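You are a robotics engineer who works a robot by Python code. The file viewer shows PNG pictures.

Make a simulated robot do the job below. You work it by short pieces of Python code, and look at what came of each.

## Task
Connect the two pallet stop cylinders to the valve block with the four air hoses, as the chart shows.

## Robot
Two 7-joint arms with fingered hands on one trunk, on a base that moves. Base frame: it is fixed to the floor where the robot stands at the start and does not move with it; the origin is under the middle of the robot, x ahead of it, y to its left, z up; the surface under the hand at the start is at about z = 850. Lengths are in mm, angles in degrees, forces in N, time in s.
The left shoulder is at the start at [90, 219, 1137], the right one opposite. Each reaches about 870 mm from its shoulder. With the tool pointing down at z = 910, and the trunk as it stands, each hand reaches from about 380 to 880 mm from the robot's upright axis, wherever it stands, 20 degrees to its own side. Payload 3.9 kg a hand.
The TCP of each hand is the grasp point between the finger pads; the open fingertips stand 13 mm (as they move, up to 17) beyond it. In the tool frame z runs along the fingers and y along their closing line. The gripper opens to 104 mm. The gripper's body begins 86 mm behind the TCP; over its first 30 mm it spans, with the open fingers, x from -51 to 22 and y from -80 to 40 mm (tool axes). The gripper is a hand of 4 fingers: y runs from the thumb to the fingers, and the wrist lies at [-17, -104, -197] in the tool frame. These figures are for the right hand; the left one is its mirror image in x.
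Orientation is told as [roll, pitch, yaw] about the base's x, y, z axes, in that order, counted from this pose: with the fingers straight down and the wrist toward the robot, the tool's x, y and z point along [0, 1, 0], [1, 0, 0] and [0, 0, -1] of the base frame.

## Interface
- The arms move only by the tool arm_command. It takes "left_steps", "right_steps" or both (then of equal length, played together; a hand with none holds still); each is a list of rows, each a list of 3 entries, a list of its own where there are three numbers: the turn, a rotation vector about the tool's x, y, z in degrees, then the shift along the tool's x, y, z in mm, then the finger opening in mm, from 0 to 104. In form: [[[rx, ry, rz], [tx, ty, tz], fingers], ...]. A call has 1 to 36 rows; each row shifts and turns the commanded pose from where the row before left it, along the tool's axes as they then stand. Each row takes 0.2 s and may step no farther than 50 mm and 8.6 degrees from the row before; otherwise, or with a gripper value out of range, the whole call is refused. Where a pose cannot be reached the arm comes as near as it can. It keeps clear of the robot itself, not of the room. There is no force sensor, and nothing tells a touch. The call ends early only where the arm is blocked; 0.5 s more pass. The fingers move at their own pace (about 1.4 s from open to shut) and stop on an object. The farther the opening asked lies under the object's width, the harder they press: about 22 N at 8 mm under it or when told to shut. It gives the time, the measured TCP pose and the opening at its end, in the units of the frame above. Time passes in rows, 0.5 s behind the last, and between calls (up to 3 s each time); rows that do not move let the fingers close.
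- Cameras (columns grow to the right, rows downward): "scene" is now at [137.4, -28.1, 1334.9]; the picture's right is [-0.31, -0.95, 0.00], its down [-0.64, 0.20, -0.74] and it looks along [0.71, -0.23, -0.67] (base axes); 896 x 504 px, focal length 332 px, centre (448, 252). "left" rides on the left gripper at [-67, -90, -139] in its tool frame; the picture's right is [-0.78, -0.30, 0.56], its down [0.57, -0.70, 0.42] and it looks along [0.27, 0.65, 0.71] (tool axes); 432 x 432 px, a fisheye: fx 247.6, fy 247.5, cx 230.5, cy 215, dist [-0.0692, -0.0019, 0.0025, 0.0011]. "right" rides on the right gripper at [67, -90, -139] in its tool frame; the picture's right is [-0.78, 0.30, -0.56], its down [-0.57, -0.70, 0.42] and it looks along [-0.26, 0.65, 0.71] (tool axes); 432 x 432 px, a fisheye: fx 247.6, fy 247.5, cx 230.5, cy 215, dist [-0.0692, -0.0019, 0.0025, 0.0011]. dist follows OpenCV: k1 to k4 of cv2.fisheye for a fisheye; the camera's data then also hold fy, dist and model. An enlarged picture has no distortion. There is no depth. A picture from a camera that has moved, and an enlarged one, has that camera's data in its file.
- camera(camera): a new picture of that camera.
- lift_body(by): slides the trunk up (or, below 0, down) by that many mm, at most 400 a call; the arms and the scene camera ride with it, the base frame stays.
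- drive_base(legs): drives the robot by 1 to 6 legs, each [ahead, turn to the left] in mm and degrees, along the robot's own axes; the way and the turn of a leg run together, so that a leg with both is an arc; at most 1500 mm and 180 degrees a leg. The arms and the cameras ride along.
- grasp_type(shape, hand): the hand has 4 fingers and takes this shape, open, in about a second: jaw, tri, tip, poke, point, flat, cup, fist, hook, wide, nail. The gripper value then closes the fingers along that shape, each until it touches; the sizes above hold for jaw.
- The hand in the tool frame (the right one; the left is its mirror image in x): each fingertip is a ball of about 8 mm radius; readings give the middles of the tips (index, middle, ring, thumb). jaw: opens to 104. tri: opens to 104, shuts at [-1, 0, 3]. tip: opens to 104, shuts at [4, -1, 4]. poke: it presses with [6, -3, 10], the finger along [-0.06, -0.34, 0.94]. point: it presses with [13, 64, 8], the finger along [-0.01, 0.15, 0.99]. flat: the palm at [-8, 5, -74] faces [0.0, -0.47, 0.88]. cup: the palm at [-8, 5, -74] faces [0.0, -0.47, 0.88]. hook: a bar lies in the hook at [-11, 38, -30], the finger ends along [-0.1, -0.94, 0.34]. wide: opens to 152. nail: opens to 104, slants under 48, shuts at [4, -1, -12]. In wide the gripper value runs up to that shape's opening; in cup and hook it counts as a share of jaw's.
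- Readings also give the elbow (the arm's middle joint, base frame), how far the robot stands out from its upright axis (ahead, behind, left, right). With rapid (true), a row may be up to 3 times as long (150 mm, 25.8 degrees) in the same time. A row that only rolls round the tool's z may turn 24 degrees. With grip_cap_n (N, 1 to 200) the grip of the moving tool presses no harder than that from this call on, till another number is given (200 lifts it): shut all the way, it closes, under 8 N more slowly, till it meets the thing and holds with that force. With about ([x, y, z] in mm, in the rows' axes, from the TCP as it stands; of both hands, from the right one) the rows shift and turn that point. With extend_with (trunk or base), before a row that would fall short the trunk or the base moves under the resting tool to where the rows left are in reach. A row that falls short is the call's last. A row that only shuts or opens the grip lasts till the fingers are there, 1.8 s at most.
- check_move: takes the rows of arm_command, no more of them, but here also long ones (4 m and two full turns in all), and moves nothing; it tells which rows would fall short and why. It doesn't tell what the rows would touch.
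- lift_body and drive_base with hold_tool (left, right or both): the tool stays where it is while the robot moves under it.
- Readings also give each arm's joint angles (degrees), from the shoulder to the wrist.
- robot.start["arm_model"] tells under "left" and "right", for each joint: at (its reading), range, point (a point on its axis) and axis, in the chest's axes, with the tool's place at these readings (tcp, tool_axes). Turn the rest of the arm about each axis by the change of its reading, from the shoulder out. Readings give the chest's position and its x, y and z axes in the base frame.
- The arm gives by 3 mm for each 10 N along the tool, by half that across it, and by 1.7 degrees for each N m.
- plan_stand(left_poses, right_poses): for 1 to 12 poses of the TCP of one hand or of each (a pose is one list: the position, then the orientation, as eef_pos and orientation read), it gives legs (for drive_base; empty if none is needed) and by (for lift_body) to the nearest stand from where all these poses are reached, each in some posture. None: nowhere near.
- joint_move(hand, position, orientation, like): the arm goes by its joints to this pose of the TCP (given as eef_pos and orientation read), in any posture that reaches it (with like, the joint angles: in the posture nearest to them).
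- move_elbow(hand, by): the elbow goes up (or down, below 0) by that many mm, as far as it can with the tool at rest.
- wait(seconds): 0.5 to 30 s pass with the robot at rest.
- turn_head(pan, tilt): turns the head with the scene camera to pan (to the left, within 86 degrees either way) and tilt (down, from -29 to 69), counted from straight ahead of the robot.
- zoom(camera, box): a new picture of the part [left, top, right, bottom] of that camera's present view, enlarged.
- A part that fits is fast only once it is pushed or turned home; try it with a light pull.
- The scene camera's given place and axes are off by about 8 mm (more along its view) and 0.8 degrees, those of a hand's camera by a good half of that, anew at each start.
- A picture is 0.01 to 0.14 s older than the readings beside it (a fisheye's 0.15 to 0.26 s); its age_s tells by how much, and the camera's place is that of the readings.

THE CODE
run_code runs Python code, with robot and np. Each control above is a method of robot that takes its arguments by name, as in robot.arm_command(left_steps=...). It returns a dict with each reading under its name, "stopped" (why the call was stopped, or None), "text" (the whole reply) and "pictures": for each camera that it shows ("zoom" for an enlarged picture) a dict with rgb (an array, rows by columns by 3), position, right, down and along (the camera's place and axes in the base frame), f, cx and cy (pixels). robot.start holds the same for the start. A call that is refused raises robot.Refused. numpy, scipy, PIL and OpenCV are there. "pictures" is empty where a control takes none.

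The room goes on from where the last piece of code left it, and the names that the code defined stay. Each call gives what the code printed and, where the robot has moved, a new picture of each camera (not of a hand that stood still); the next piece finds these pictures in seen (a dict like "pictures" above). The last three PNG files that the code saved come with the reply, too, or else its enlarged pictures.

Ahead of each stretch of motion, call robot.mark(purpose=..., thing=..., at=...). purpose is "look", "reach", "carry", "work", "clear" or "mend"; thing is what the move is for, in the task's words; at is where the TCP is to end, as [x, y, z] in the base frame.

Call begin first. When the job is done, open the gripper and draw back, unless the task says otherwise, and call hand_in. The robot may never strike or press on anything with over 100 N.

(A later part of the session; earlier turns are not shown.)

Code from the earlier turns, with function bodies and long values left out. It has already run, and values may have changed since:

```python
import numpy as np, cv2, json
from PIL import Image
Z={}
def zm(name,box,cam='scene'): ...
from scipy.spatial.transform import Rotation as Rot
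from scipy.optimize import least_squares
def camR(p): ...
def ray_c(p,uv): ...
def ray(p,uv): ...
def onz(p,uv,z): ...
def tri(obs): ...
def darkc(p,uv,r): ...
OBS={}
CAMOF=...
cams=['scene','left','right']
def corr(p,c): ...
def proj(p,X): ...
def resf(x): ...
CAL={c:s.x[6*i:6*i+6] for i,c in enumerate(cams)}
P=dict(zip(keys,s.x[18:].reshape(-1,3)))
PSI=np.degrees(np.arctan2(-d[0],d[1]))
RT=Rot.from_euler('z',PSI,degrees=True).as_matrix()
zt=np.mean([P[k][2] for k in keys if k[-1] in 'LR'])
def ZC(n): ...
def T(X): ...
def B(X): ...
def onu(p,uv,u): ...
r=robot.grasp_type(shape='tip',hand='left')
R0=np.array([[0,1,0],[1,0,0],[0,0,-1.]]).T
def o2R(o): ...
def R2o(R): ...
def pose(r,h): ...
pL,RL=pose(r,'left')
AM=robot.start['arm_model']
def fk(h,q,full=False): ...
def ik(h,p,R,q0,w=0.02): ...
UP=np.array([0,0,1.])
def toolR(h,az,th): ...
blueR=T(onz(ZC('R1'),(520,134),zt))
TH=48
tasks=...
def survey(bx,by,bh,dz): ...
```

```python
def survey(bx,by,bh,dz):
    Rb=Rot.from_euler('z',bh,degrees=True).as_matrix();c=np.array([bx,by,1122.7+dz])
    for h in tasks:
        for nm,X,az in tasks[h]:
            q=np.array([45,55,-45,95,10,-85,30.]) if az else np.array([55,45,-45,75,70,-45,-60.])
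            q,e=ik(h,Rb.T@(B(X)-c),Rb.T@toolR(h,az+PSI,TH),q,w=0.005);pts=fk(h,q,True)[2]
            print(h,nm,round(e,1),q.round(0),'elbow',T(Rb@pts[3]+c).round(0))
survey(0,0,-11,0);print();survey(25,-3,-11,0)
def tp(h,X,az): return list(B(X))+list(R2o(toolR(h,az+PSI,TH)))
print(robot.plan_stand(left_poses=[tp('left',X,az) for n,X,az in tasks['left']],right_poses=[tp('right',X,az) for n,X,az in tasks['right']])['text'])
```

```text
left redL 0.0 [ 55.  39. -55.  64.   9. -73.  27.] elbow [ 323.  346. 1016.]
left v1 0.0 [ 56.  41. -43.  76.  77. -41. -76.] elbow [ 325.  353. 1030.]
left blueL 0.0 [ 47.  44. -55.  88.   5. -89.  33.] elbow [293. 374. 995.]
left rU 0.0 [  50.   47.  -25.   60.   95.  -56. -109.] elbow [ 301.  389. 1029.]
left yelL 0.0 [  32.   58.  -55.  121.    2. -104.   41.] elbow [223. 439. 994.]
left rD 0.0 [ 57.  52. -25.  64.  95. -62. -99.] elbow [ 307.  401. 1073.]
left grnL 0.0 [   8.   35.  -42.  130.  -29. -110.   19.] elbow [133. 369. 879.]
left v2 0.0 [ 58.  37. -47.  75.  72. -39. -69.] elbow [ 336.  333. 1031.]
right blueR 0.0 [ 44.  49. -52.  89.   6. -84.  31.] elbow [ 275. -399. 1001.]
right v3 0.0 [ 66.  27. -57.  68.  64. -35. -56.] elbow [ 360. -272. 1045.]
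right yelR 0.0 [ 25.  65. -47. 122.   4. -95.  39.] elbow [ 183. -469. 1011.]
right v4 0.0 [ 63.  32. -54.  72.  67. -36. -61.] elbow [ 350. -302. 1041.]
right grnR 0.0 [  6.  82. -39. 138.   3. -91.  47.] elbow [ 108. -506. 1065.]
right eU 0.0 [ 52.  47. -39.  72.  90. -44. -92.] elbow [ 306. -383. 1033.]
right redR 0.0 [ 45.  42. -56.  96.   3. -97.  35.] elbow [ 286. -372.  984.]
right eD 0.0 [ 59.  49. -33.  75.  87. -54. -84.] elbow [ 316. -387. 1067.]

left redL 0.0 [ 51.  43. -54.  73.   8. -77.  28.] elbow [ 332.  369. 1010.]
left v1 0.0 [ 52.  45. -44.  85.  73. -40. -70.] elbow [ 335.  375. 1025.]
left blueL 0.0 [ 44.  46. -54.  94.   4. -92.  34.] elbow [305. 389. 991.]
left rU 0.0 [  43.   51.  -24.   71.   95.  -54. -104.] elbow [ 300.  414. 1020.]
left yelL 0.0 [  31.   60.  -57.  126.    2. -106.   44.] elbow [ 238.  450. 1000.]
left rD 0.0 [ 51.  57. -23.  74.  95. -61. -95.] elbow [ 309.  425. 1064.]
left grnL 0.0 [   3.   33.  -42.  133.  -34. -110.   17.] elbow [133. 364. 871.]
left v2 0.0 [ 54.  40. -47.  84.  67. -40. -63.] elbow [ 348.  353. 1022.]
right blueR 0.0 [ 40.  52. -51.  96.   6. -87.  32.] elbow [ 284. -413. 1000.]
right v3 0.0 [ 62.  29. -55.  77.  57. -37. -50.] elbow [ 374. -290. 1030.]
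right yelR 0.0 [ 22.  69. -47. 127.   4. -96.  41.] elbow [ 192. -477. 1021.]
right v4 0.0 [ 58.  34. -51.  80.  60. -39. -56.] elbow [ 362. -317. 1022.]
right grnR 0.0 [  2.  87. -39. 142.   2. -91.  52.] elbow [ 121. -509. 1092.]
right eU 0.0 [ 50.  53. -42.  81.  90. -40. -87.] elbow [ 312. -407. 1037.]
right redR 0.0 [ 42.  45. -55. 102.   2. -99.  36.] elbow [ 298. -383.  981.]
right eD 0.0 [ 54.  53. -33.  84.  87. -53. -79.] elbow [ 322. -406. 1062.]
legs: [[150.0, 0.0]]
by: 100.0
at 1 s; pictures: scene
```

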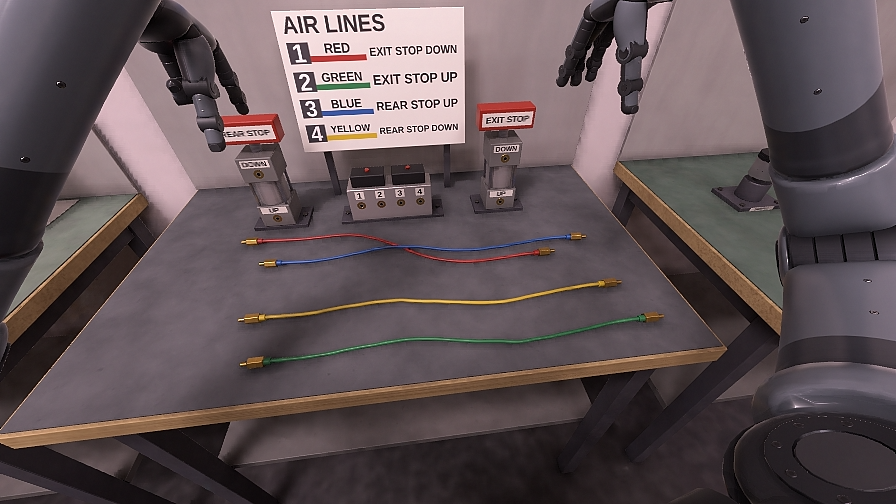

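```python
robot.mark(purpose='reach',thing='red hose, left plug',at=list(B([754,360,866])))
r=robot.drive_base(legs=[[0,-11]]);print(r['text'])
r=robot.turn_head(pan=0,tilt=42);print(r['text']);LAST=r
```

```text
time_s: 2.4
left_eef_pos: [614.5, -11.4, 1185.4]
left_orientation: [0.0, 0.0, -11.3]
left_gripper_width: 98.1
left_shape: tip
left_fingertips: [[-12.4, 58.0, 3.1], [11.3, -3.8, -45.9], [30.0, -6.7, -54.4], [0.2, -60.1, 0.8]]
left_joint angles: [75.0, 37.3, -25.6, 100.5, 50.0, -115.2, 50.3]
left_elbow: [415.0, 239.2, 1115.6]
right_eef_pos: [422.9, -435.4, 1208.2]
right_orientation: [0.1, 0.0, -11.2]
right_gripper_width: 103.8
right_shape: jaw
right_fingertips: [[11.6, 59.7, 2.6], [-11.0, 60.2, 4.0], [-34.8, 59.1, 0.3], [-1.0, -59.2, 1.3]]
right_joint angles: [48.8, 70.1, 6.9, 115.4, 75.5, -115.1, 35.9]
right_elbow: [139.3, -510.7, 1108.6]
trunk travel left (down, up): [-575.0, 365.0]
robot x, y, heading: [-0.9, -2.9, -11.2]
stands out: [672.0, 241.0, 391.0, 551.0]
chest position: [-0.3, -0.7, 1122.7]
chest axes: [[0.981, -0.1941, 0.0001], [0.1941, 0.981, 0.0008], [-0.0002, -0.0008, 1.0]]
head pan, tilt: [-17.8, 41.9]
time_s: 3.6
left_eef_pos: [614.9, -11.3, 1185.2]
left_orientation: [0.1, -0.1, -11.3]
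left_gripper_width: 98.1
left_shape: tip
left_fingertips: [[-12.4, 58.0, 3.1], [11.3, -3.8, -45.9], [30.0, -6.7, -54.4], [0.2, -60.1, 0.8]]
left_joint angles: [75.0, 37.3, -25.6, 100.5, 50.0, -115.2, 50.3]
left_elbow: [414.7, 237.6, 1120.0]
right_eef_pos: [422.9, -435.0, 1208.3]
right_orientation: [-0.1, 0.1, -11.3]
right_gripper_width: 103.8
right_shape: jaw
right_fingertips: [[11.6, 59.7, 2.6], [-11.0, 60.2, 4.0], [-34.8, 59.1, 0.3], [-1.0, -59.2, 1.3]]
right_joint angles: [48.7, 70.1, 6.9, 115.4, 75.5, -115.1, 35.9]
right_elbow: [139.3, -510.7, 1108.6]
trunk travel left (down, up): [-575.0, 365.0]
robot x, y, heading: [-0.9, -2.9, -11.2]
stands out: [672.0, 241.0, 391.0, 550.0]
chest position: [-0.5, -1.2, 1122.0]
chest axes: [[0.9808, -0.195, -0.0002], [0.195, 0.9808, 0.0001], [0.0002, -0.0001, 1.0]]
head pan, tilt: [-0.1, 41.9]
at 4 s; pictures: scene, right, left
```

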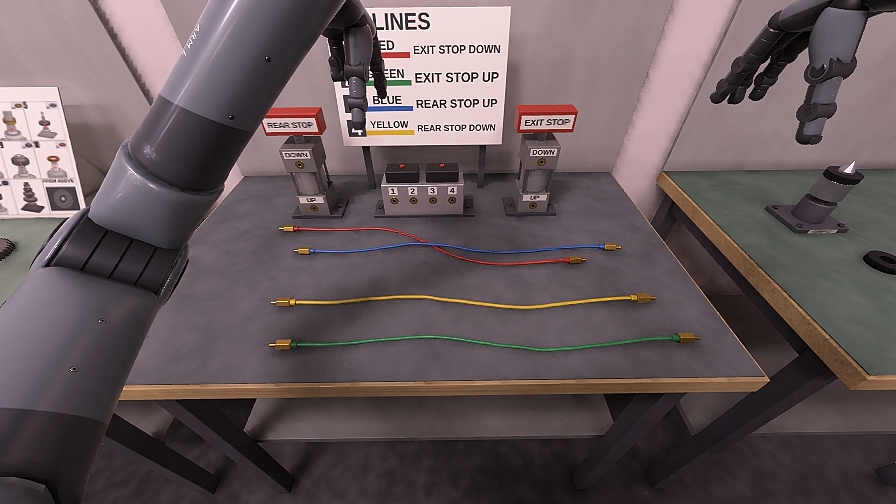

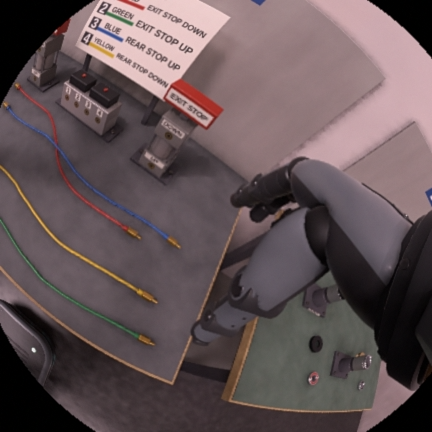

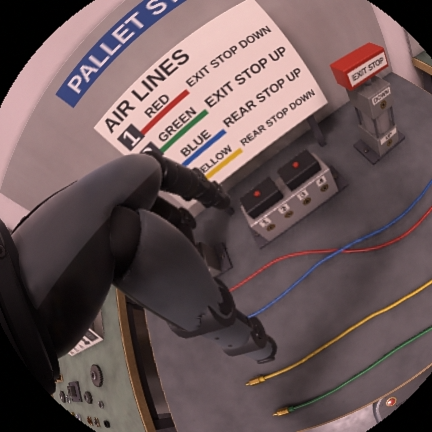

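```python
VIEW=1;VIEWOF={n:0 for n in Z};POSES={0:robot.start,1:LAST}
RAW=dict(seen)
def azoom(name,cam,X,half):
    p=corr(RAW[cam],CAL[cam]);uv=proj(p,X);W,H=(896,504) if cam=='scene' else (432,432)
    hw=half*(W/H);b=[uv[0]-hw,uv[1]-half,uv[0]+hw,uv[1]+half]
    dx=max(0,-b[0])-max(0,b[2]-W);dy=max(0,-b[1])-max(0,b[3]-H)
    b=[int(round(v)) for v in (b[0]+dx,b[1]+dy,b[2]+dx,b[3]+dy)]
    zm(name,b,cam);CAMOF[name]=cam;VIEWOF[name]=VIEW;return Z[name]
def projN(p,X):
    c=(X-p['position'])@camR(p);return np.stack([p['cx']+p['f']*c[...,0]/c[...,2],p['cy']+p['f']*c[...,1]/c[...,2]],-1)
def rect(p,X,e1,e2,half=22,res=0.2):
    g=np.arange(-half,half+1e-6,res);a,b=np.meshgrid(g,g)
    uv=projN(p,X+a[...,None]*e1+b[...,None]*e2).astype(np.float32)-0.5
    return cv2.remap(p['rgb'],uv[...,0],uv[...,1],cv2.INTER_CUBIC,borderMode=cv2.BORDER_REPLICATE),g
EV=B([0,-1,0]);EZ=-UP
def findring(n,X,half=22):
    p=ZC(n);im,g=rect(p,X,EV,EZ,half);f=im.astype(np.float32);s=cv2.GaussianBlur(f.sum(2),(0,0),1)
    br=cv2.GaussianBlur((f[...,0]-f[...,2])/(f.sum(2)+60),(0,0),1)
    t=np.arange(-12,12.01,.2);rr=np.hypot(*np.meshgrid(t,t));tm=(np.clip((rr-4.8)/.4+.5,0,1)*np.clip((9.6-rr)/.4+.5,0,1)).astype(np.float32)
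    m=cv2.matchTemplate(br,tm,cv2.TM_CCOEFF_NORMED);j,i=np.unravel_index(m.argmax(),m.shape)
    def sub(a,b,c): return 0.5*(a-c)/(a-2*b+c)
    di=sub(*m[j,i-1:i+2]) if 0<i<m.shape[1]-1 else 0;dj=sub(*m[j-1:j+2,i]) if 0<j<m.shape[0]-1 else 0
    a=g[0]+12+(i+di)*.2;b=g[0]+12+(j+dj)*.2
    return projN(p,X+a*EV+b*EZ),m.max(),(a,b),im
PORTS=['v1','v2','v3','v4','rD','rU','eD','eU']
RING=[]
def ringobs(n,ks,thr=0.6):
    for k in ks:
        uv,sc,ab,im=findring(n,P[k]);print(n,k,uv,round(float(sc),2),np.array(ab))
        if sc>thr: RING.append((n,k,uv))
for n,ks in dict(valve=PORTS[:4],lv=PORTS[:4],rv=PORTS[:4],exit=['eD','eU'],re=['eD','eU'],rear=['rD','rU'],lr=['rU'],rrear=['rD']).items(): ringobs(n,ks)
vc=(P['v2']+P['v3'])/2;ec=(P['eD']+P['eU'])/2;rc=(P['rD']+P['rU'])/2
for n,c,X,h,ks in [('s1v','scene',vc,42,PORTS[:4]),('s1e','scene',ec,42,['eD','eU']),('s1r','scene',rc,42,['rD','rU']),('l1v','left',vc,50,PORTS[:4]),('l1e','left',ec,36,['eD','eU']),('r1v','right',vc,36,PORTS[:4]),('r1e','right',ec,36,['eD','eU']),('r1r','right',rc,30,['rD','rU'])]:
    azoom(n,c,X,h);ringobs(n,ks)
def show(names,fn='show.png',gam=0.75):
    ims=[Z[n]['rgb'] if isinstance(n,str) else n for n in names];H=max(i.shape[0] for i in ims)
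    im=np.concatenate([np.pad(i,((0,H-i.shape[0]),(0,0),(0,0))) for i in ims],1)
    Image.fromarray(np.clip((im/255.)**gam*255,0,255).astype(np.uint8)).save(fn)
show(['l1v','l1e'],'a.png');show(['r1v','r1e'],'b.png');show(['s1v'],'c.png')
```

```text
valve v1 [269.8 351.1] 0.98 [ 0.  -0.2]
valve v2 [394.6 341.9] 0.94 [-0. -0.]
valve v3 [518.2 332.7] 0.98 [-0.  -0.1]
valve v4 [640.5 323.7] 0.98 [-0.1 -0.1]
lv v1 [ 95.  326.5] 0.94 [-0.2 -0.5]
lv v2 [151.6 298.3] 0.95 [-0.1 -0.2]
lv v3 [212.7 267.8] 0.95 [-0.1 -0.2]
lv v4 [279.  234.7] 0.96 [-0.1 -0.2]
rv v1 [185.1 232.9] 0.92 [0.1 0.1]
rv v2 [225.2 271.5] 0.92 [-0.1  0.3]
rv v3 [264.4 309.2] 0.93 [-0.1  0.3]
rv v4 [302.6 346. ] 0.93 [-0.   0.1]
exit eD [449.1 247.1] 0.94 [ 0.1 -0.1]
exit eU [431.1 402. ] 0.97 [-0.3 -0.4]
re eD [245.1 219.7] 0.95 [ 0.  -0.1]
re eU [153.7 305.3] 0.95 [ 0.1 -0. ]
rear rD [309.5 283.8] 0.97 [ 0.1 -0. ]
rear rU [373.  431.8] 0.97 [-0.   0.1]
lr rU [245.4 329.8] 0.95 [-0.3  0. ]
rrear rD [299.7 294.3] 0.79 [-0.4  0.9]
s1v v1 [273.4 252.1] 0.98 [-0.7 -0.4]
s1v v2 [389.2 250.8] 0.95 [-0.8 -0.2]
s1v v3 [504.9 249.5] 0.98 [-0.9 -0.2]
s1v v4 [620.7 248.1] 0.98 [-1.  -0.3]
s1e eD [473.1 115.4] 0.94 [-0.9 -0.2]
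s1e eU [421.9 376.4] 0.98 [-1.2 -0.5]
s1r rD [401.7 113.5] 0.98 [-0.3 -0.2]
s1r rU [487.8 373.5] 0.98 [-0.6 -0.2]
l1v v1 [ 92. 295.] 0.96 [0.4 3.2]
l1v v2 [163.1 245.6] 0.97 [0.6 3.4]
l1v v3 [237.9 193.9] 0.96 [0.9 3.3]
l1v v4 [316.3 139.5] 0.97 [1.1 3.1]
l1e eD [166.8 184.4] 0.93 [2.5 2.8]
l1e eU [160.7 317.9] 0.95 [2.  2.8]
r1v v1 [197.  211.2] 0.89 [1.8 1.4]
r1v v2 [252.  251.4] 0.93 [1.6 1.7]
r1v v3 [304.3 289.5] 0.93 [1.7 1.6]
r1v v4 [354.1 325.9] 0.93 [1.9 1.5]
r1e eD [287.7 159.7] 0.95 [2.5 1.1]
r1e eU [202.1 315.4] 0.96 [2.7 1.5]
r1r rD [182.1 243.5] 0.9 [0.7 1.8]
r1r rU [225.1 352.3] 0.82 [1.  2.3]
at 4 s; pictures: a.png, b.png, c.png
```

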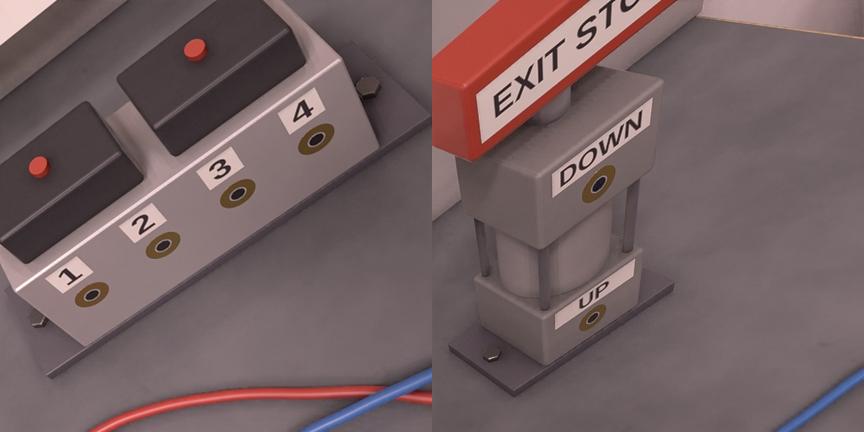

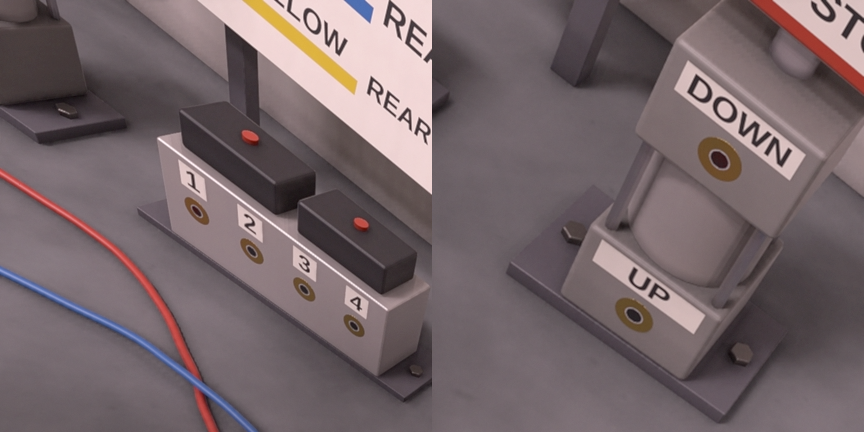

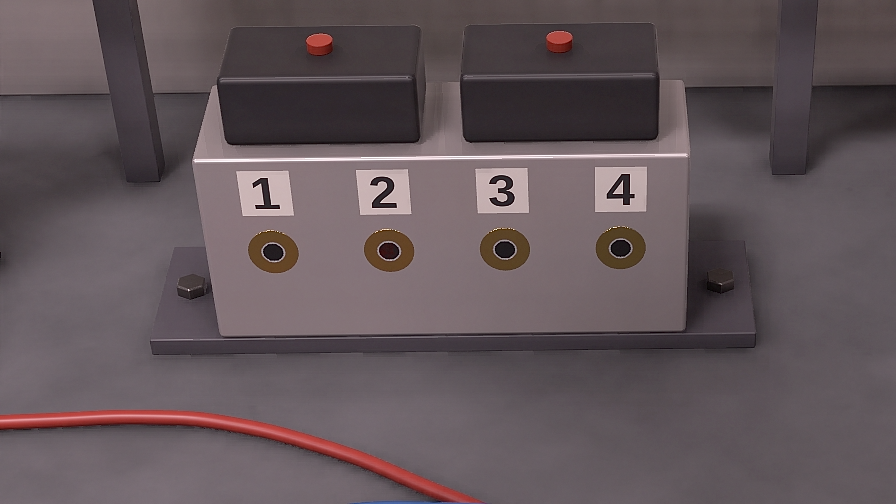

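```python
for v,r in POSES.items():
    pics=r['pictures'] if v==0 else RAW
    for h in ('left','right'):
        p,R=pose(r,h);c=pics[h];print(v,h,R.T@(c['position']-p),np.array2string((R.T@camR(c)).T.ravel(),precision=4))
PTS={k:list(v) for k,v in OBS.items() if k not in PORTS}
PTS['b1']+=[('s1v',(319.5,41)),('l1v',(38.5,165.5)),('r1v',(250,135.5))]
PTS['b2']+=[('s1v',(559,38.5)),('l1v',(195,48)),('r1v',(361,222.5))]
PTS['pVL']=[('s1v',(153.5,354.5)),('valve',(146,468.5)),('l1v',(51,378)),('lv',(50,382))]
PTS['pVR']=[('s1v',(754.5,346.5)),('valve',(787,417.5)),('r1v',(376,402)),('rv',(335,416)),('lv',(360,237))]
PTS['pEL']=[('exit',(339,446)),('l1e',(515-432,396)),('r1e',(508-432,274)),('re',(67,262))]
PTS['pER']=[('exit',(512,433)),('l1e',(674-432,290)),('r1e',(724-432,423)),('re',(204,388))]
PTS['pRR']=[('rear',(476,459)),('rv',(65,162)),('r1v',(39,141)),('lr',(356,307))]
PTS['pRL']=[('rear',(298,473)),('lr',(184,387)),('ll1',(94,92))]
PLANE={k:0 for k in PTS if k[0]=='p'};PLANE.update({k:8 for k in PTS if k[-1] in 'LR' and k[0]!='p'})
SP=np.array([PSI,800,119.5,45.2,908,312.9,-208.7,890,1002,858,800,800])
def portsof(sp):
    R=Rot.from_euler('z',sp[0],degrees=True).as_matrix();o={}
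    for i in range(4):o['v%d'%(i+1)]=R@[sp[1],sp[2]-i*sp[3],sp[4]]
    o['rU']=R@[sp[10],sp[5],sp[7]];o['rD']=R@[sp[10],sp[5],sp[8]];o['eU']=R@[sp[11],sp[6],sp[7]];o['eD']=R@[sp[11],sp[6],sp[8]]
    return o
VN={}
def ZC(n): 
    c=CAL[CAMOF[n]]+VN.get((CAMOF[n],VIEWOF.get(n)),0);return corr(Z[n],c)
def BA(verbose=True):
    global CAL,VN,SP,P,PSI,RT,ZT,EV
    ks=list(PTS);names=set([n for n,k,uv in RING]+[n for k in ks for n,uv in PTS[k]])
    vs=sorted(set((CAMOF[n],VIEWOF[n]) for n in names))
    x0=np.r_[np.concatenate([CAL[c] for c in cams]),SP,np.concatenate([VN.get(v,np.zeros(6)) for v in vs]),np.concatenate([P[k] if k in P else tri([(ZC(n),uv) for n,uv in PTS[k]])[0] for k in ks])]
    nv=len(vs);base={n:(np.array(Z[n]['position'],float),camR(Z[n])) for n in names}
    def un(x): return {c:x[6*i:6*i+6] for i,c in enumerate(cams)},x[18:30],dict(zip(vs,x[30:30+6*nv].reshape(-1,6))),dict(zip(ks,x[30+6*nv:].reshape(-1,3)))
    def f(x):
        C,sp,vn,Q=un(x);po=portsof(sp);r=[C['scene']/[4,4,7,.5,.5,.5],C['left']/[2.5,2.5,4,.3,.3,.3],C['right']/[2.5,2.5,4,.3,.3,.3],(sp[10:12]-sp[1])/1.0]
        D={}
        for v in vs: r.append(vn[v]/[.5,.5,.5,.08,.08,.08]);c=C[v[0]]+vn[v];D[v]=(c[:3],Rot.from_rotvec(np.radians(c[3:])).as_matrix())
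        def pr(n,X):
            o,R=base[n];t,dR=D[(CAMOF[n],VIEWOF[n])];c=dR.T@(R.T@(X-o)-t);z=Z[n];return np.array([z['cx']+z['f']*c[0]/c[2],z['cy']+z['f']*c[1]/c[2]])
        for n,k,uv in RING: r.append((pr(n,po[k])-uv)/0.4)
        for k in ks:
            for n,uv in PTS[k]: r.append((pr(n,Q[k])-uv)/1.5)
            if k in PLANE: r.append([(Q[k][2]-sp[9]-PLANE[k])/(0.5 if PLANE[k] else 0.2)])
        return np.concatenate(r)
    s=least_squares(f,x0,loss='soft_l1',f_scale=2,x_scale='jac');CAL,SP,VN,Q=un(s.x);P.update(Q);P.update(portsof(SP));PSI=SP[0];ZT=SP[9]
    RT=Rot.from_euler('z',PSI,degrees=True).as_matrix();EV=B([0,-1,0])
    sd=np.sqrt(np.diag(np.linalg.inv(s.jac.T@s.jac)))
    if verbose:
        print('rms',np.sqrt(np.mean(s.fun**2)),'max',np.abs(s.fun).max())
        for i,c in enumerate(cams): print(c,np.array2string(CAL[c],precision=2),np.array2string(sd[6*i:6*i+6],precision=2))
        print('SP',np.array2string(SP,precision=2));print('sd',np.array2string(sd[18:30],precision=2))
    return s
s=BA()
for k in PTS: print(k,T(P[k]))
print({k:np.round(v,2).tolist() for k,v in VN.items()})
```

```text
0 left [ -67.7  -92.  -138.6] [-0.7752 -0.2963  0.5579  0.5737 -0.6998  0.4256  0.2643  0.65    0.7125]
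0 right [  67.7  -89.7 -139.3] [-0.7765  0.2972 -0.5557 -0.5733 -0.6993  0.4271 -0.2616  0.6502  0.7133]
1 left [ -66.8  -91.  -137.9] [-0.777  -0.2967  0.5552  0.5712 -0.7029  0.4238  0.2645  0.6464  0.7157]
1 right [  68.3  -89.5 -138.7] [-0.7769  0.2956 -0.5559 -0.572  -0.7003  0.4271 -0.263   0.6498  0.7132]
rms 1.2353496476300685 max 18.503679803123948
scene [ 0.46  3.04 -7.88 -0.   -0.2   0.37] [1.96 2.61 3.3  0.12 0.16 0.14]
left [-1.06  0.21 10.14  0.02  0.15  0.08] [1.97 1.9  4.77 0.18 0.14 0.15]
right [-0.14  0.11 -8.53 -0.15  0.02 -0.19] [2.02 1.78 4.3  0.14 0.13 0.14]
SP [ -10.87  802.86  122.15   45.81  901.65  317.53 -210.4   883.55  997.1   851.76  803.19  802.97]
sd [0.2  5.86 2.88 0.41 6.23 4.18 2.67 6.38 5.5  6.59 5.89 5.86]
b1 [832.5  99.3 977.1]
b2 [832.3   7.7 977.3]
redL [756.1 392.4 859.7]
blueL [676.9 332.  859.7]
yelL [531.9 325.4 859.9]
grnL [442.5 293.4 859.8]
redR [ 637.5 -292.7  859.7]
yelR [ 532.2 -388.3  859.7]
grnR [ 445.3 -420.2  859.7]
pVL [804.4 177.7 851.8]
pVR [804.2 -70.4 851.8]
pEL [ 804.1 -149.9  851.8]
pER [ 805.5 -273.8  851.7]
pRR [805.  257.3 851.8]
pRL [806.  381.7 851.8]
{('left', 0): [0.22, 0.25, 0.26, -0.06, 0.03, 0.02], ('left', 1): [-0.26, -0.24, -0.16, 0.06, -0.02, -0.01], ('right', 0): [0.21, 0.28, -0.27, -0.05, 0.01, 0.0], ('right', 1): [-0.21, -0.28, 0.17, 0.04, -0.01, -0.02], ('scene', 0): [-0.02, -0.03, 0.15, 0.0, -0.01, -0.0], ('scene', 1): [0.03, 0.07, -0.18, -0.0, 0.0, 0.01]}
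at 4 s; pictures: none, as the robot has not moved
```

```python
def resid(th=2.5):
    for k in PTS:
        for n,uv in PTS[k]:
            e=projN(ZC(n),P[k])-uv
            if np.linalg.norm(e)>th: print(k,n,e)
    for n,k,uv in RING:
        e=projN(ZC(n),P[k])-uv
        if np.linalg.norm(e)>th/2.5: print('ring',k,n,e)
resid()
for k in PTS: print(k,T(tri([(ZC(n),uv) for n,uv in PTS[k]])[0]),tri([(ZC(n),uv) for n,uv in PTS[k]])[1])
```

```text
pVR r1v [27.8  0.3]
pVR rv [-2.7  0.1]
b1 [832.5  99.2 977.2] [0.3 0.4 0.1 0.2 0.2 0.2]
b2 [832.2   7.8 977.5] [0.2 0.2 0.3 0.3 0.2 0.3]
redL [756.4 392.5 859.4] [0.2 0.3 0.1]
blueL [676.8 331.9 858.9] [0.7 0.8 1.3]
yelL [531.3 325.1 859.9] [0.5 0.9 1.3]
grnL [442.5 293.2 859.7] [0.3 0.3]
redR [ 637.9 -292.8  859.3] [0.3 0.3]
yelR [ 532.8 -388.4  858.9] [0.5 0.5]
grnR [ 445.4 -420.1  859.5] [0.3 0.3]
pVL [804.7 177.4 851.7] [0.4 0.7 0.3 1.2]
pVR [790.1 -67.3 862.8] [ 1.9  1.5 14.3 10.7  5.6]
pEL [ 804.5 -149.9  851.4] [1.6 0.7 0.2 1.2]
pER [ 806.5 -274.1  850.1] [1.  1.2 0.9 0.8]
pRR [804.4 256.8 852.7] [0.5 1.  1.  0.5]
pRL [806.2 381.8 851.5] [1.4 1.  0.5]
at 4 s; pictures: none, as the robot has not moved
```

```python
PTS['pVR']=[o for o in PTS['pVR'] if o[0]!='r1v']
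s=BA()
def toolray(n,uv,h,v):
    p,R=pose(POSES[v],h);o,d=ray(ZC(n),uv);return R.T@(o-p),R.T@d
def onx(n,uv,x,h='left',v=0):
    o,d=toolray(n,uv,h,v);return o+d*(x-o[0])/d[0]
print('mid DIP',onx('hll',(237,322),2),'mid PIP',onx('hll',(175,213),2))
print('idx PIP',onx('hll',(238,108),-22),'idx DIP',onx('hll',(293,152),-22))
for nm,a,b in [('idx DIP',(598,218),(293,152)),('idx PIP',(556,121),(238,108))]:
    X,e=tri([(ZC('hl2'),a),(ZC('hll'),b)]);p,R=pose(POSES[0],'left');print(nm,R.T@(X-p),e)
for y in (10,20,30):
    for uv in [(265,255),(232,213),(160,0)]:
        o,d=toolray('hl2',uv,'left',0);print(y,uv,o+d*(y-o[1])/d[1],end='  ')
    print()
p,R=pose(POSES[0],'left')
for t in [[-12.4, 58.0, 3.1], [30.1, -8.0, -48.0], [0.2, -60.1, 0.8]]: print(projN(ZC('hl2'),p+R@t),projN(ZC('hll'),p+R@t))
```

```text
rms 0.4475909245336019 max 2.4807530715546946
scene [ 0.51  3.18 -7.92  0.02 -0.2   0.37] [1.96 2.62 3.3  0.12 0.16 0.14]
left [-1.04  0.25  9.92  0.03  0.14  0.08] [1.97 1.9  4.77 0.18 0.14 0.15]
right [-0.12  0.06 -8.69 -0.15  0.02 -0.18] [2.02 1.78 4.3  0.14 0.13 0.14]
SP [ -10.88  802.68  122.1    45.79  902.    317.42 -210.32  883.92  997.4   851.87  803.    802.77]
sd [0.2  5.86 2.87 0.41 6.23 4.18 2.67 6.38 5.5  6.59 5.88 5.86]
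mid DIP [  2.   12.2 -19.4] mid PIP [  2.   36.2 -30.8]
idx PIP [-22.   42.6 -36.4] idx DIP [-22.   43.8 -17.3]
idx DIP [-20.8  49.9 -11.9] [0.8 0.8]
idx PIP [-22.4  41.6 -37.1] [0.1 0.1]
10 (265, 255) [ 41.7  10.  -21.5]  10 (232, 213) [ 43.8  10.  -31. ]  10 (160, 0) [ 36.4  10.  -73.5]  
20 (265, 255) [ 45.4  20.  -18.8]  20 (232, 213) [ 47.5  20.  -28.5]  20 (160, 0) [ 40.   20.  -71.8]  
30 (265, 255) [ 49.   30.  -16.1]  30 (232, 213) [ 51.2  30.  -26. ]  30 (160, 0) [ 43.5  30.  -70.2]  
[587.8 270.2] [296.2 179.7]
[236.6 148.8] [ 26.6 449.4]
[450.  442.1] [432.7 716.7]
at 4 s; pictures: none, as the robot has not moved
```

```python
from scipy.interpolate import PchipInterpolator
from scipy.spatial.transform import Slerp
HS=('left','right')
CMD={h:[*pose(LAST,h),104.] for h in HS}
for h in HS: CMD[h][1]=o2R([0,0,-11.25])
def gripR(h,az,th=45,roll=10,pitch=0):
    sg=-1 if h=='left' else 1
    return Rot.from_euler('z',az+PSI,degrees=True).as_matrix()@Rot.from_euler('y',-pitch,degrees=True).as_matrix()@Rot.from_euler('x',sg*roll,degrees=True).as_matrix()@toolR(h,0,th)
PIN={'left':np.array([-4.,-1,4]),'right':np.array([4.,-1,4])}
def at(h,XT,R,g,c=None):
    c=PIN[h] if c is None else c
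    return [B(XT)-R@c,R,g]
def curve(h,wps,start=None):
    W=[start or CMD[h]]+list(wps);ps=np.array([w[0] for w in W]);Rs=Rot.from_matrix([w[1] for w in W])
    seg=np.maximum(np.linalg.norm(np.diff(ps,axis=0),axis=1),5*np.degrees((Rs[1:]*Rs[:-1].inv()).magnitude()))+1e-3
    s=np.r_[0,np.cumsum(seg)];pf=PchipInterpolator(s,(RT.T@ps.T).T);sl=Slerp(s,Rs);gs=[w[2] for w in W]
    return s[-1],lambda a:[RT@pf(a*s[-1]),sl(min(a*s[-1],s[-1])).as_matrix(),float(np.interp(a*s[-1],s,gs))]
def ease(t):
    a=0.3;v=1/(1-a)
    return v*t*t/(2*a) if t<a else (1-v*(1-t)**2/(2*a) if t>1-a else v*(t-a/2))
def torows(h,ps):
    rows=[];p,R,_=CMD[h]
    for q,S,g in ps:
        rows.append([np.degrees(Rot.from_matrix(R.T@S).as_rotvec()).round(4).tolist(),(R.T@(q-p)).round(4).tolist(),round(float(g),1)]);p,R=q,S
    return rows
def plan(step=36,n=None,**w):
    cs={h:curve(h,w[h]) for h in w};n=n or max(2,int(np.ceil(max(c[0] for c in cs.values())/step/0.7)))
    return {h:[cs[h][1](ease((i+1)/n)) for i in range(n)] for h in w}
def check(pl):
    print(robot.check_move(**{h+'_steps':torows(h,pl[h]) for h in pl})['text'])
LOG=[]
def run(pl,**kw):
    global LAST,VIEW
    r=robot.arm_command(**{h+'_steps':torows(h,pl[h]) for h in pl},**kw);LAST=r;VIEW+=1;POSES[VIEW]=r
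    for h in pl: CMD[h]=list(pl[h][-1])
    LOG.append({h:list(CMD[h]) for h in HS});rep(r,list(pl));return r
def rep(r,hs=HS):
    print('t',r['time_s'],'stopped',r['stopped'],'chest z',r['chest position'][2])
    if r['stopped']: print(r['text'])
    for h in hs:
        p,R=pose(r,h);print(' ',h,'pinchT',T(p+R@PIN[h]),'err',T(p-CMD[h][0]),'rot',np.array2string(T(np.degrees(Rot.from_matrix(R@CMD[h][1].T).as_rotvec())),precision=2),'w',r[h+'_gripper_width'],'tips',r[h+'_fingertips'][0],r[h+'_fingertips'][3],'q',r[h+'_joint angles'],'elb',T(r[h+'_elbow']))
def snap(*cs):
    for c in cs or cams: RAW[c]=robot.camera(camera=c)['pictures'][c]
pl=plan(left=[at('left',[748,364,897],gripR('left',90),32)]);print(len(pl['left']));check(pl)
```

```text
17
every row is in reach
left fingertips at the last pose, as now bent (base frame): [[859.0, 200.0, 903.0], [787.0, 195.0, 942.0], [782.0, 204.0, 960.0], [744.0, 229.0, 892.0]]
at 4 s; pictures: scene
```

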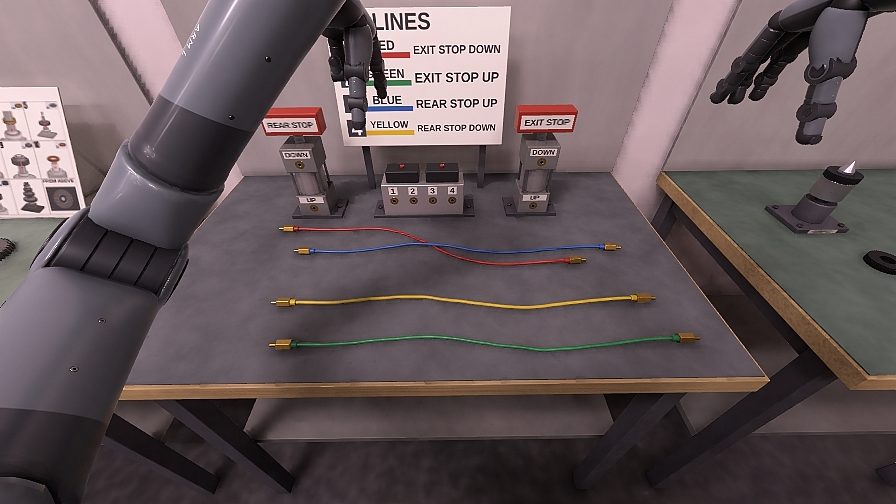

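```python
for k in ['redL','blueL','yelL','grnL','redR','yelR','grnR']: azoom('s1'+k,'scene',P[k],42)
azoom('s1blueR','scene',B([675,-380,860]),42)
for i,w in enumerate(pl['left']): w[2]=max(32,104-12*(i+1))
robot.mark(purpose='reach',thing='red hose, left plug',at=list(pl['left'][-1][0]))
r=run(pl);print(r['left_fingertips'])
```

```text
t 7.5 stopped None chest z 1122.1
  left pinchT [748.5 364.  897.6] err [ 0.6 -0.   0.6] rot [ 0.1   0.3  -0.01] w 31.7 tips [-9.1, 23.4, 4.0] [-0.4, -24.9, 3.4] q [57.6, 52.5, -65.8, 77.6, 12.6, -71.3, 42.8] elb [ 309.8  390.9 1055.8]
[[-9.1, 23.4, 4.0], [11.3, -3.8, -45.9], [30.0, -6.7, -54.4], [-0.4, -24.9, 3.4]]
at 7 s; pictures: scene, left, 046_zoom.png, 047_zoom.png, 048_zoom.png
```

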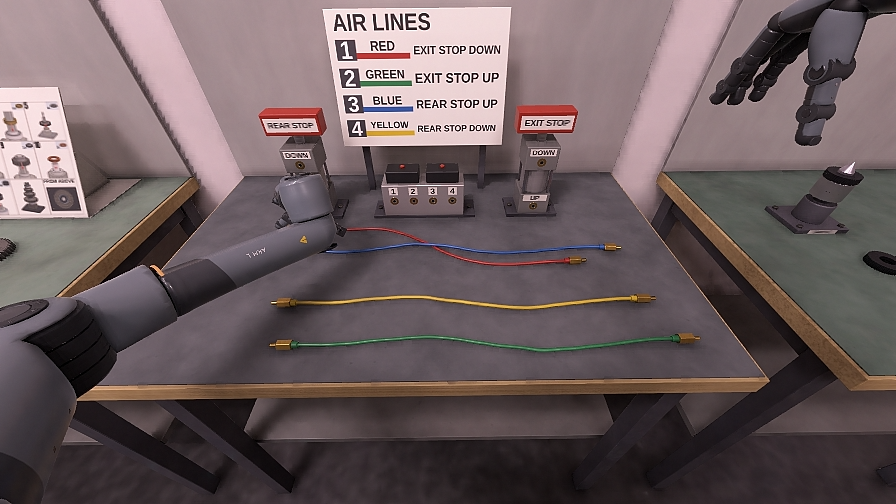

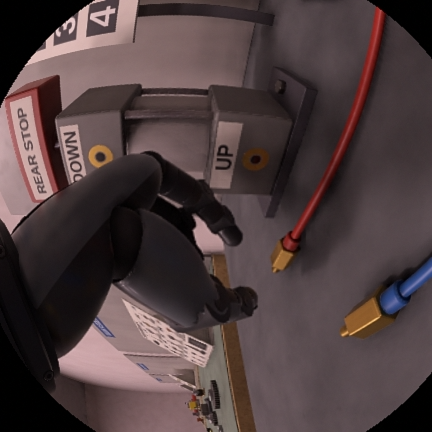

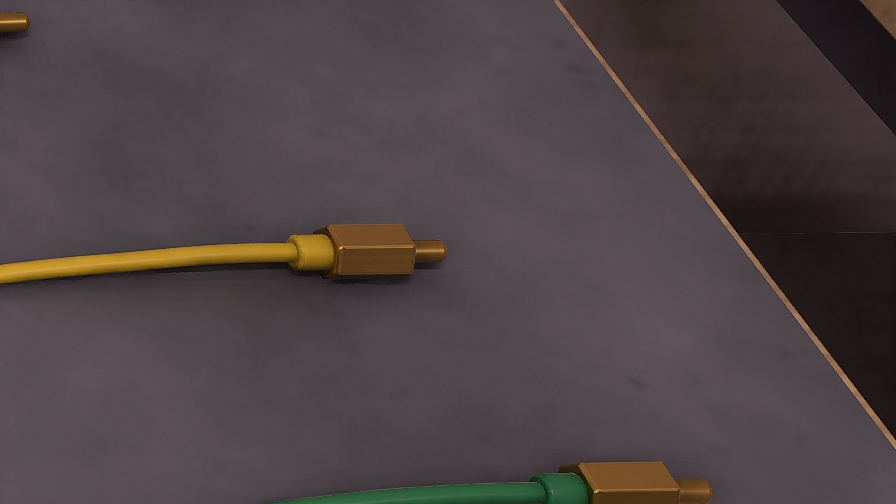

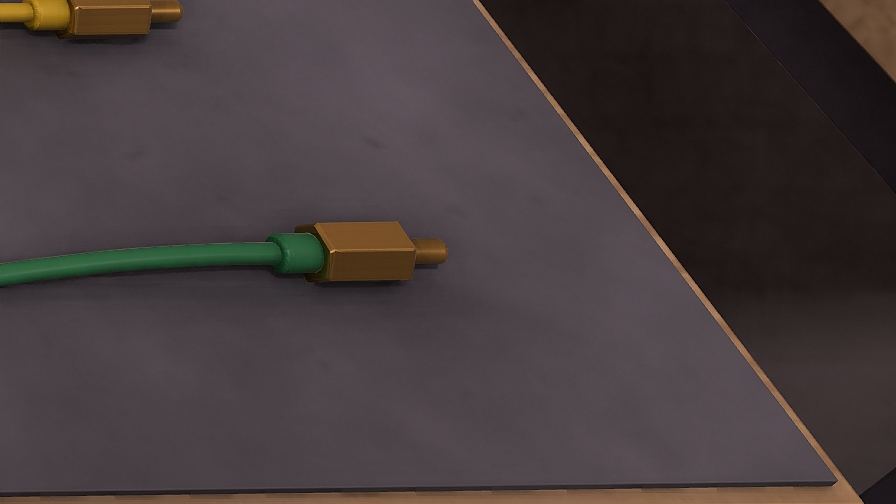

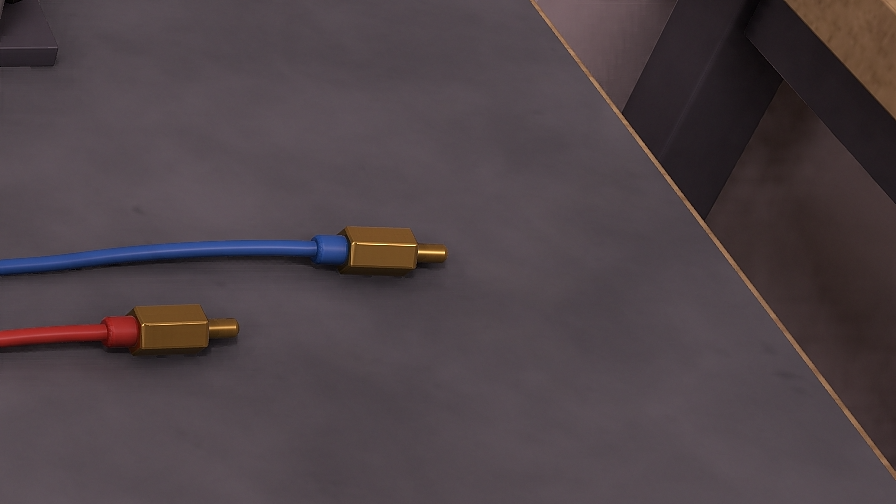

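```python
RAW.update(seen)
azoom('l2U','left',P['rU'],45);azoom('l2D','left',P['rD'],45);ringobs('l2U',['rU']);ringobs('l2D',['rD'])
azoom('l2red','left',P['redL']+B([0,-20,0]),45);azoom('l2blue','left',P['blueL']+B([0,-20,0]),50);zm('s2h',[260,165,410,250]);CAMOF['s2h']='scene';VIEWOF['s2h']=VIEW
show(['l2U','l2D'],'a.png');show(['l2red','l2blue'],'b.png');show(['s2h'],'c.png')
print(projN(ZC('l2red'),P['redL']),projN(ZC('l2blue'),P['blueL']),projN(ZC('s2h'),RAW['left']['position']),projN(ZC('l2U'),P['pRL']))
```

```text
l2U rU [214.7 222.8] 0.93 [2.4 0.8]
l2D rD [270.3 243.6] 0.9 [2.2 1.3]
[166.  259.3] [ 88.2 181.1] [446.5 384.8] [279.9 492.4]
at 7 s; pictures: a.png, b.png, c.png
```

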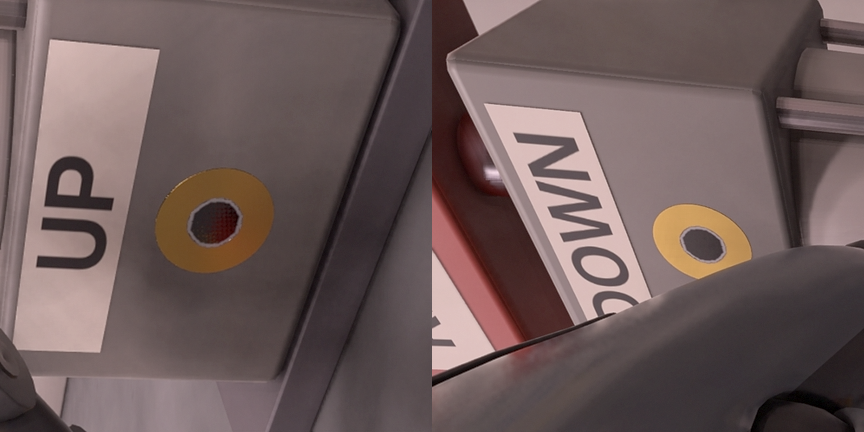

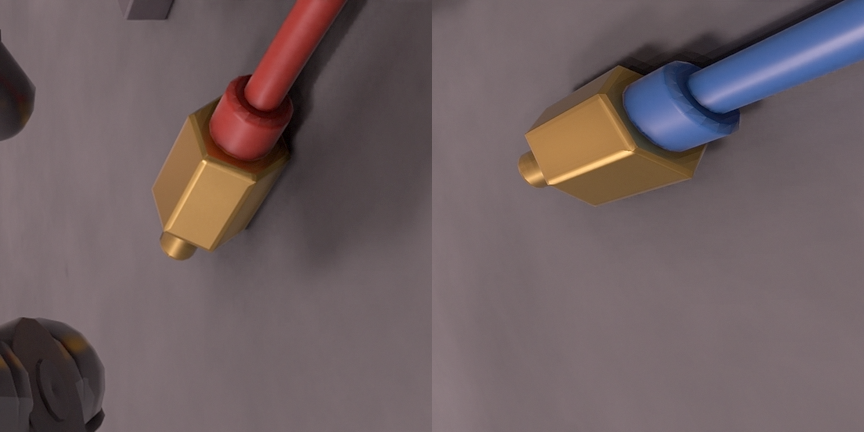

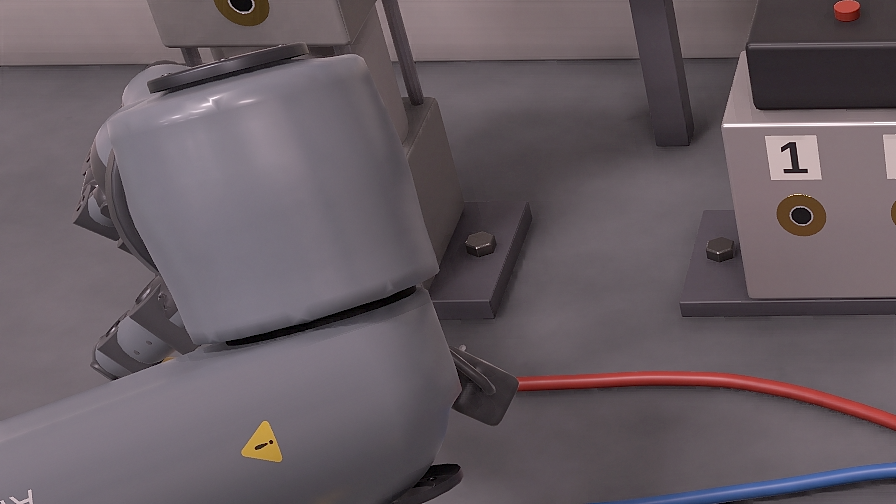

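```python
DIM=np.array([3.7,15.,9.3,22.5,6.5,10.])  # rn, Ln, Rh, Lh, rc, Lc
def solids(D):
    rn,Ln,Rh,Lh,rc,Lc=D;a=np.linspace(0,2*np.pi,25)[:-1];h=np.arange(6)*np.pi/3
    def c(x,r,a=a): return np.c_[np.full(len(a),x),r*np.cos(a),r*np.sin(a)]
    return [np.r_[c(0,rn),c(Ln-1.2,rn),c(Ln-.35,rn-.35),c(Ln,rn-1.2)],np.r_[c(0,Rh-.4,h),c(-.4,Rh,h),c(-Lh+.4,Rh,h),c(-Lh,Rh-.4,h)],np.r_[c(-Lh,rc),c(-Lh-Lc+1.2,rc),c(-Lh-Lc+.35,rc-.35),c(-Lh-Lc,rc-1.2)],np.r_[c(-Lh-Lc,4.8),c(-Lh-Lc-30,8)]]
def plugR(x): return Rot.from_euler('ZYX',[x[3]+PSI,-x[4],x[5]],degrees=True).as_matrix()
def plugpts(x,D): 
    R=plugR(x);return [B(x[:3])+s@R.T for s in solids(D)]
def chroma(im):
    f=cv2.GaussianBlur(im.astype(np.float32),(0,0),0.8);s=f.sum(2,keepdims=True);n=f/(s+1e-3);g=np.median(n.reshape(-1,3),0)
    return np.minimum(np.linalg.norm(f-g*s,axis=2)/(s[...,0]+40),0.13)
def sil(p,x,D,sp=2.5):
    S=[projN(p,s) for s in plugpts(x,D)];H=[cv2.convexHull(s.astype(np.float32),returnPoints=False)[:,0] for s in S];out=[]
    for i in range(3):
        cen=S[i].mean(0)
        for a,b in zip(H[i],np.roll(H[i],-1)):
            e=S[i][b]-S[i][a];L=np.linalg.norm(e)
            if L<1e-3: continue
            nr=np.array([e[1],-e[0]])/L
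            if nr@(S[i][a]-cen)<0:nr=-nr
            m=max(1,int(L/sp))
            for t in (np.arange(m)+.5)/m:
                q=S[i][a]+t*e
                if all(cv2.pointPolygonTest(S[j][H[j]].astype(np.float32),(float(q[0]),float(q[1])),True)<-1.5 for j in range(4) if j!=i): out.append((i,a,b,t,nr,q,min(1,L/sp)))
    return out
from scipy.ndimage import map_coordinates
CH={}
def edges(n,p,x,D,rng):
    if n not in CH or CH[n][0] is not Z[n]: CH[n]=(Z[n],chroma(Z[n]['rgb']))
    c=CH[n][1];sc=p['f']/np.linalg.norm(B(x[:3])-p['position']);ds=np.arange(-rng*sc-2,rng*sc+2.01,.5);res=[]
    for i,a,b,t,nr,q,w in sil(p,x,D):
        if not(4<q[0]<c.shape[1]-4 and 4<q[1]<c.shape[0]-4): continue
        pts=q+ds[:,None]*nr;v=map_coordinates(c,[pts[:,1]-.5,pts[:,0]-.5],order=1,mode='nearest')
        g=v[:-6]-v[6:];k=g.argmax()
        if g[k]>0.035 and 0<k<len(g)-1:
            lo,hi=max(0,k-3),min(len(g),k+4);ww=np.maximum(g[lo:hi]-g[k]*.5,0);kk=(ww*np.arange(lo,hi)).sum()/ww.sum()
            res.append((i,a,b,t,nr,q+(ds[0]+(kk+3)*.5)*nr,w,sc))
    return res
def fitplug(names,x0,sig=(10,10,10,20,20,30),free=False,rngs=(4,2.5,1.5,1,.7),extra=None):
    x=np.array(x0,float);D=DIM.copy();ps={n:ZC(n) for n in names};sig=np.array(sig,float)
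    for rng in rngs:
        E={n:edges(n,ps[n],x,D,rng) for n in names}
        def f(y):
            d=y[6:] if free else D;W=plugpts(y[:6],d);r=[(y[:6]-x0)/sig]
            if free: r.append((d-DIM)/2)
            if extra: r.append(extra(y[:6]))
            for n in names:
                S=[projN(ps[n],s) for s in W]
                r.append(np.array([((S[i][a]*(1-t)+S[i][b]*t-q)@nr)/sc/0.4*np.sqrt(w) for i,a,b,t,nr,q,w,sc in E[n]]))
            return np.concatenate(r)
        s=least_squares(f,np.r_[x,D] if free else x,loss='cauchy',f_scale=max(1,rng));x=s.x[:6]
        if free: D=s.x[6:]
    return x,D,[len(E[n]) for n in names],np.sqrt(np.mean(s.fun**2))
def over(n,x,D=None,half=None,S=2,ports=()):
    p=ZC(n);D=DIM if D is None else D;im=cv2.resize(Z[n]['rgb'],None,fx=S,fy=S,interpolation=cv2.INTER_CUBIC)
    for i,a,b,t,nr,q,w in sil(p,x,D,sp=2): cv2.circle(im,(int(q[0]*S),int(q[1]*S)),0,(0,255,255),-1)
    for k in ports:
        a=np.linspace(0,2*np.pi,40)
        for rr in (4.1,9.7):
            for q in projN(p,P[k]+rr*(np.cos(a)[:,None]*EV+np.sin(a)[:,None]*UP)): cv2.circle(im,(int(q[0]*S),int(q[1]*S)),0,(0,255,0),-1)
    c=(projN(p,B(x[:3]))*S).astype(int);half=half or 216
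    a=int(np.clip(c[0]-half,0,im.shape[1]-2*half));b=int(np.clip(c[1]-half,0,im.shape[0]-2*half));return im[b:b+2*half,a:a+2*half]
PL={};ims=[];Ds=[]
for k in ['redL','blueL','yelL','grnL','redR','yelR','grnR','blueR']:
    sg=1 if k[-1]=='L' else -1;t=T(P[k]) if k in P else np.array([675,-380,860])
    x,D,ne,e=fitplug(['s1'+k],[t[0],t[1]-15*sg,ZT+8,90*sg,0,0],sig=(10,10,.01,10,.01,.01),free=True);PL[k]=x;Ds.append(D);print(k,x,np.array2string(D,precision=2),ne,round(e,2));ims.append(over('s1'+k,x,D))
show(ims[:2],'a.png');show(ims[6:],'b.png')
```

```text
redL [755.2 378.7 859.9  87.9  -0.   -0. ] [ 3.49 13.    8.95 23.18  5.81  9.96] [104] 0.21
blueL [676.  318.3 859.9  87.6  -0.   -0. ] [ 3.48 12.97  8.88 23.24  5.62 10.07] [114] 0.24
yelL [532.3 312.2 859.9  90.   -0.   -0. ] [ 3.46 12.87  8.79 23.24  5.82 10.06] [135] 0.48
grnL [442.3 280.1 859.9  90.2  -0.    0. ] [ 3.41 13.02  9.08 23.13  5.41 10.25] [153] 0.35
redR [ 636.9 -279.1  859.9  -88.2   -0.    -0. ] [ 3.49 12.9   8.91 23.36  5.74 10.18] [119] 0.31
yelR [ 532.3 -374.5  859.9  -90.    -0.     0. ] [ 3.44 12.74  8.75 23.49  5.86 10.12] [134] 0.55
grnR [ 445.4 -406.   859.9  -89.8   -0.    -0. ] [ 3.42 12.93  9.02 23.03  5.36 10.44] [148] 0.29
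blueR [ 675.9 -366.8  859.9  -94.1   -0.     0. ] [ 3.49 12.94  8.87 23.25  5.61 10.15] [119] 0.28
at 7 s; pictures: a.png, b.png
```

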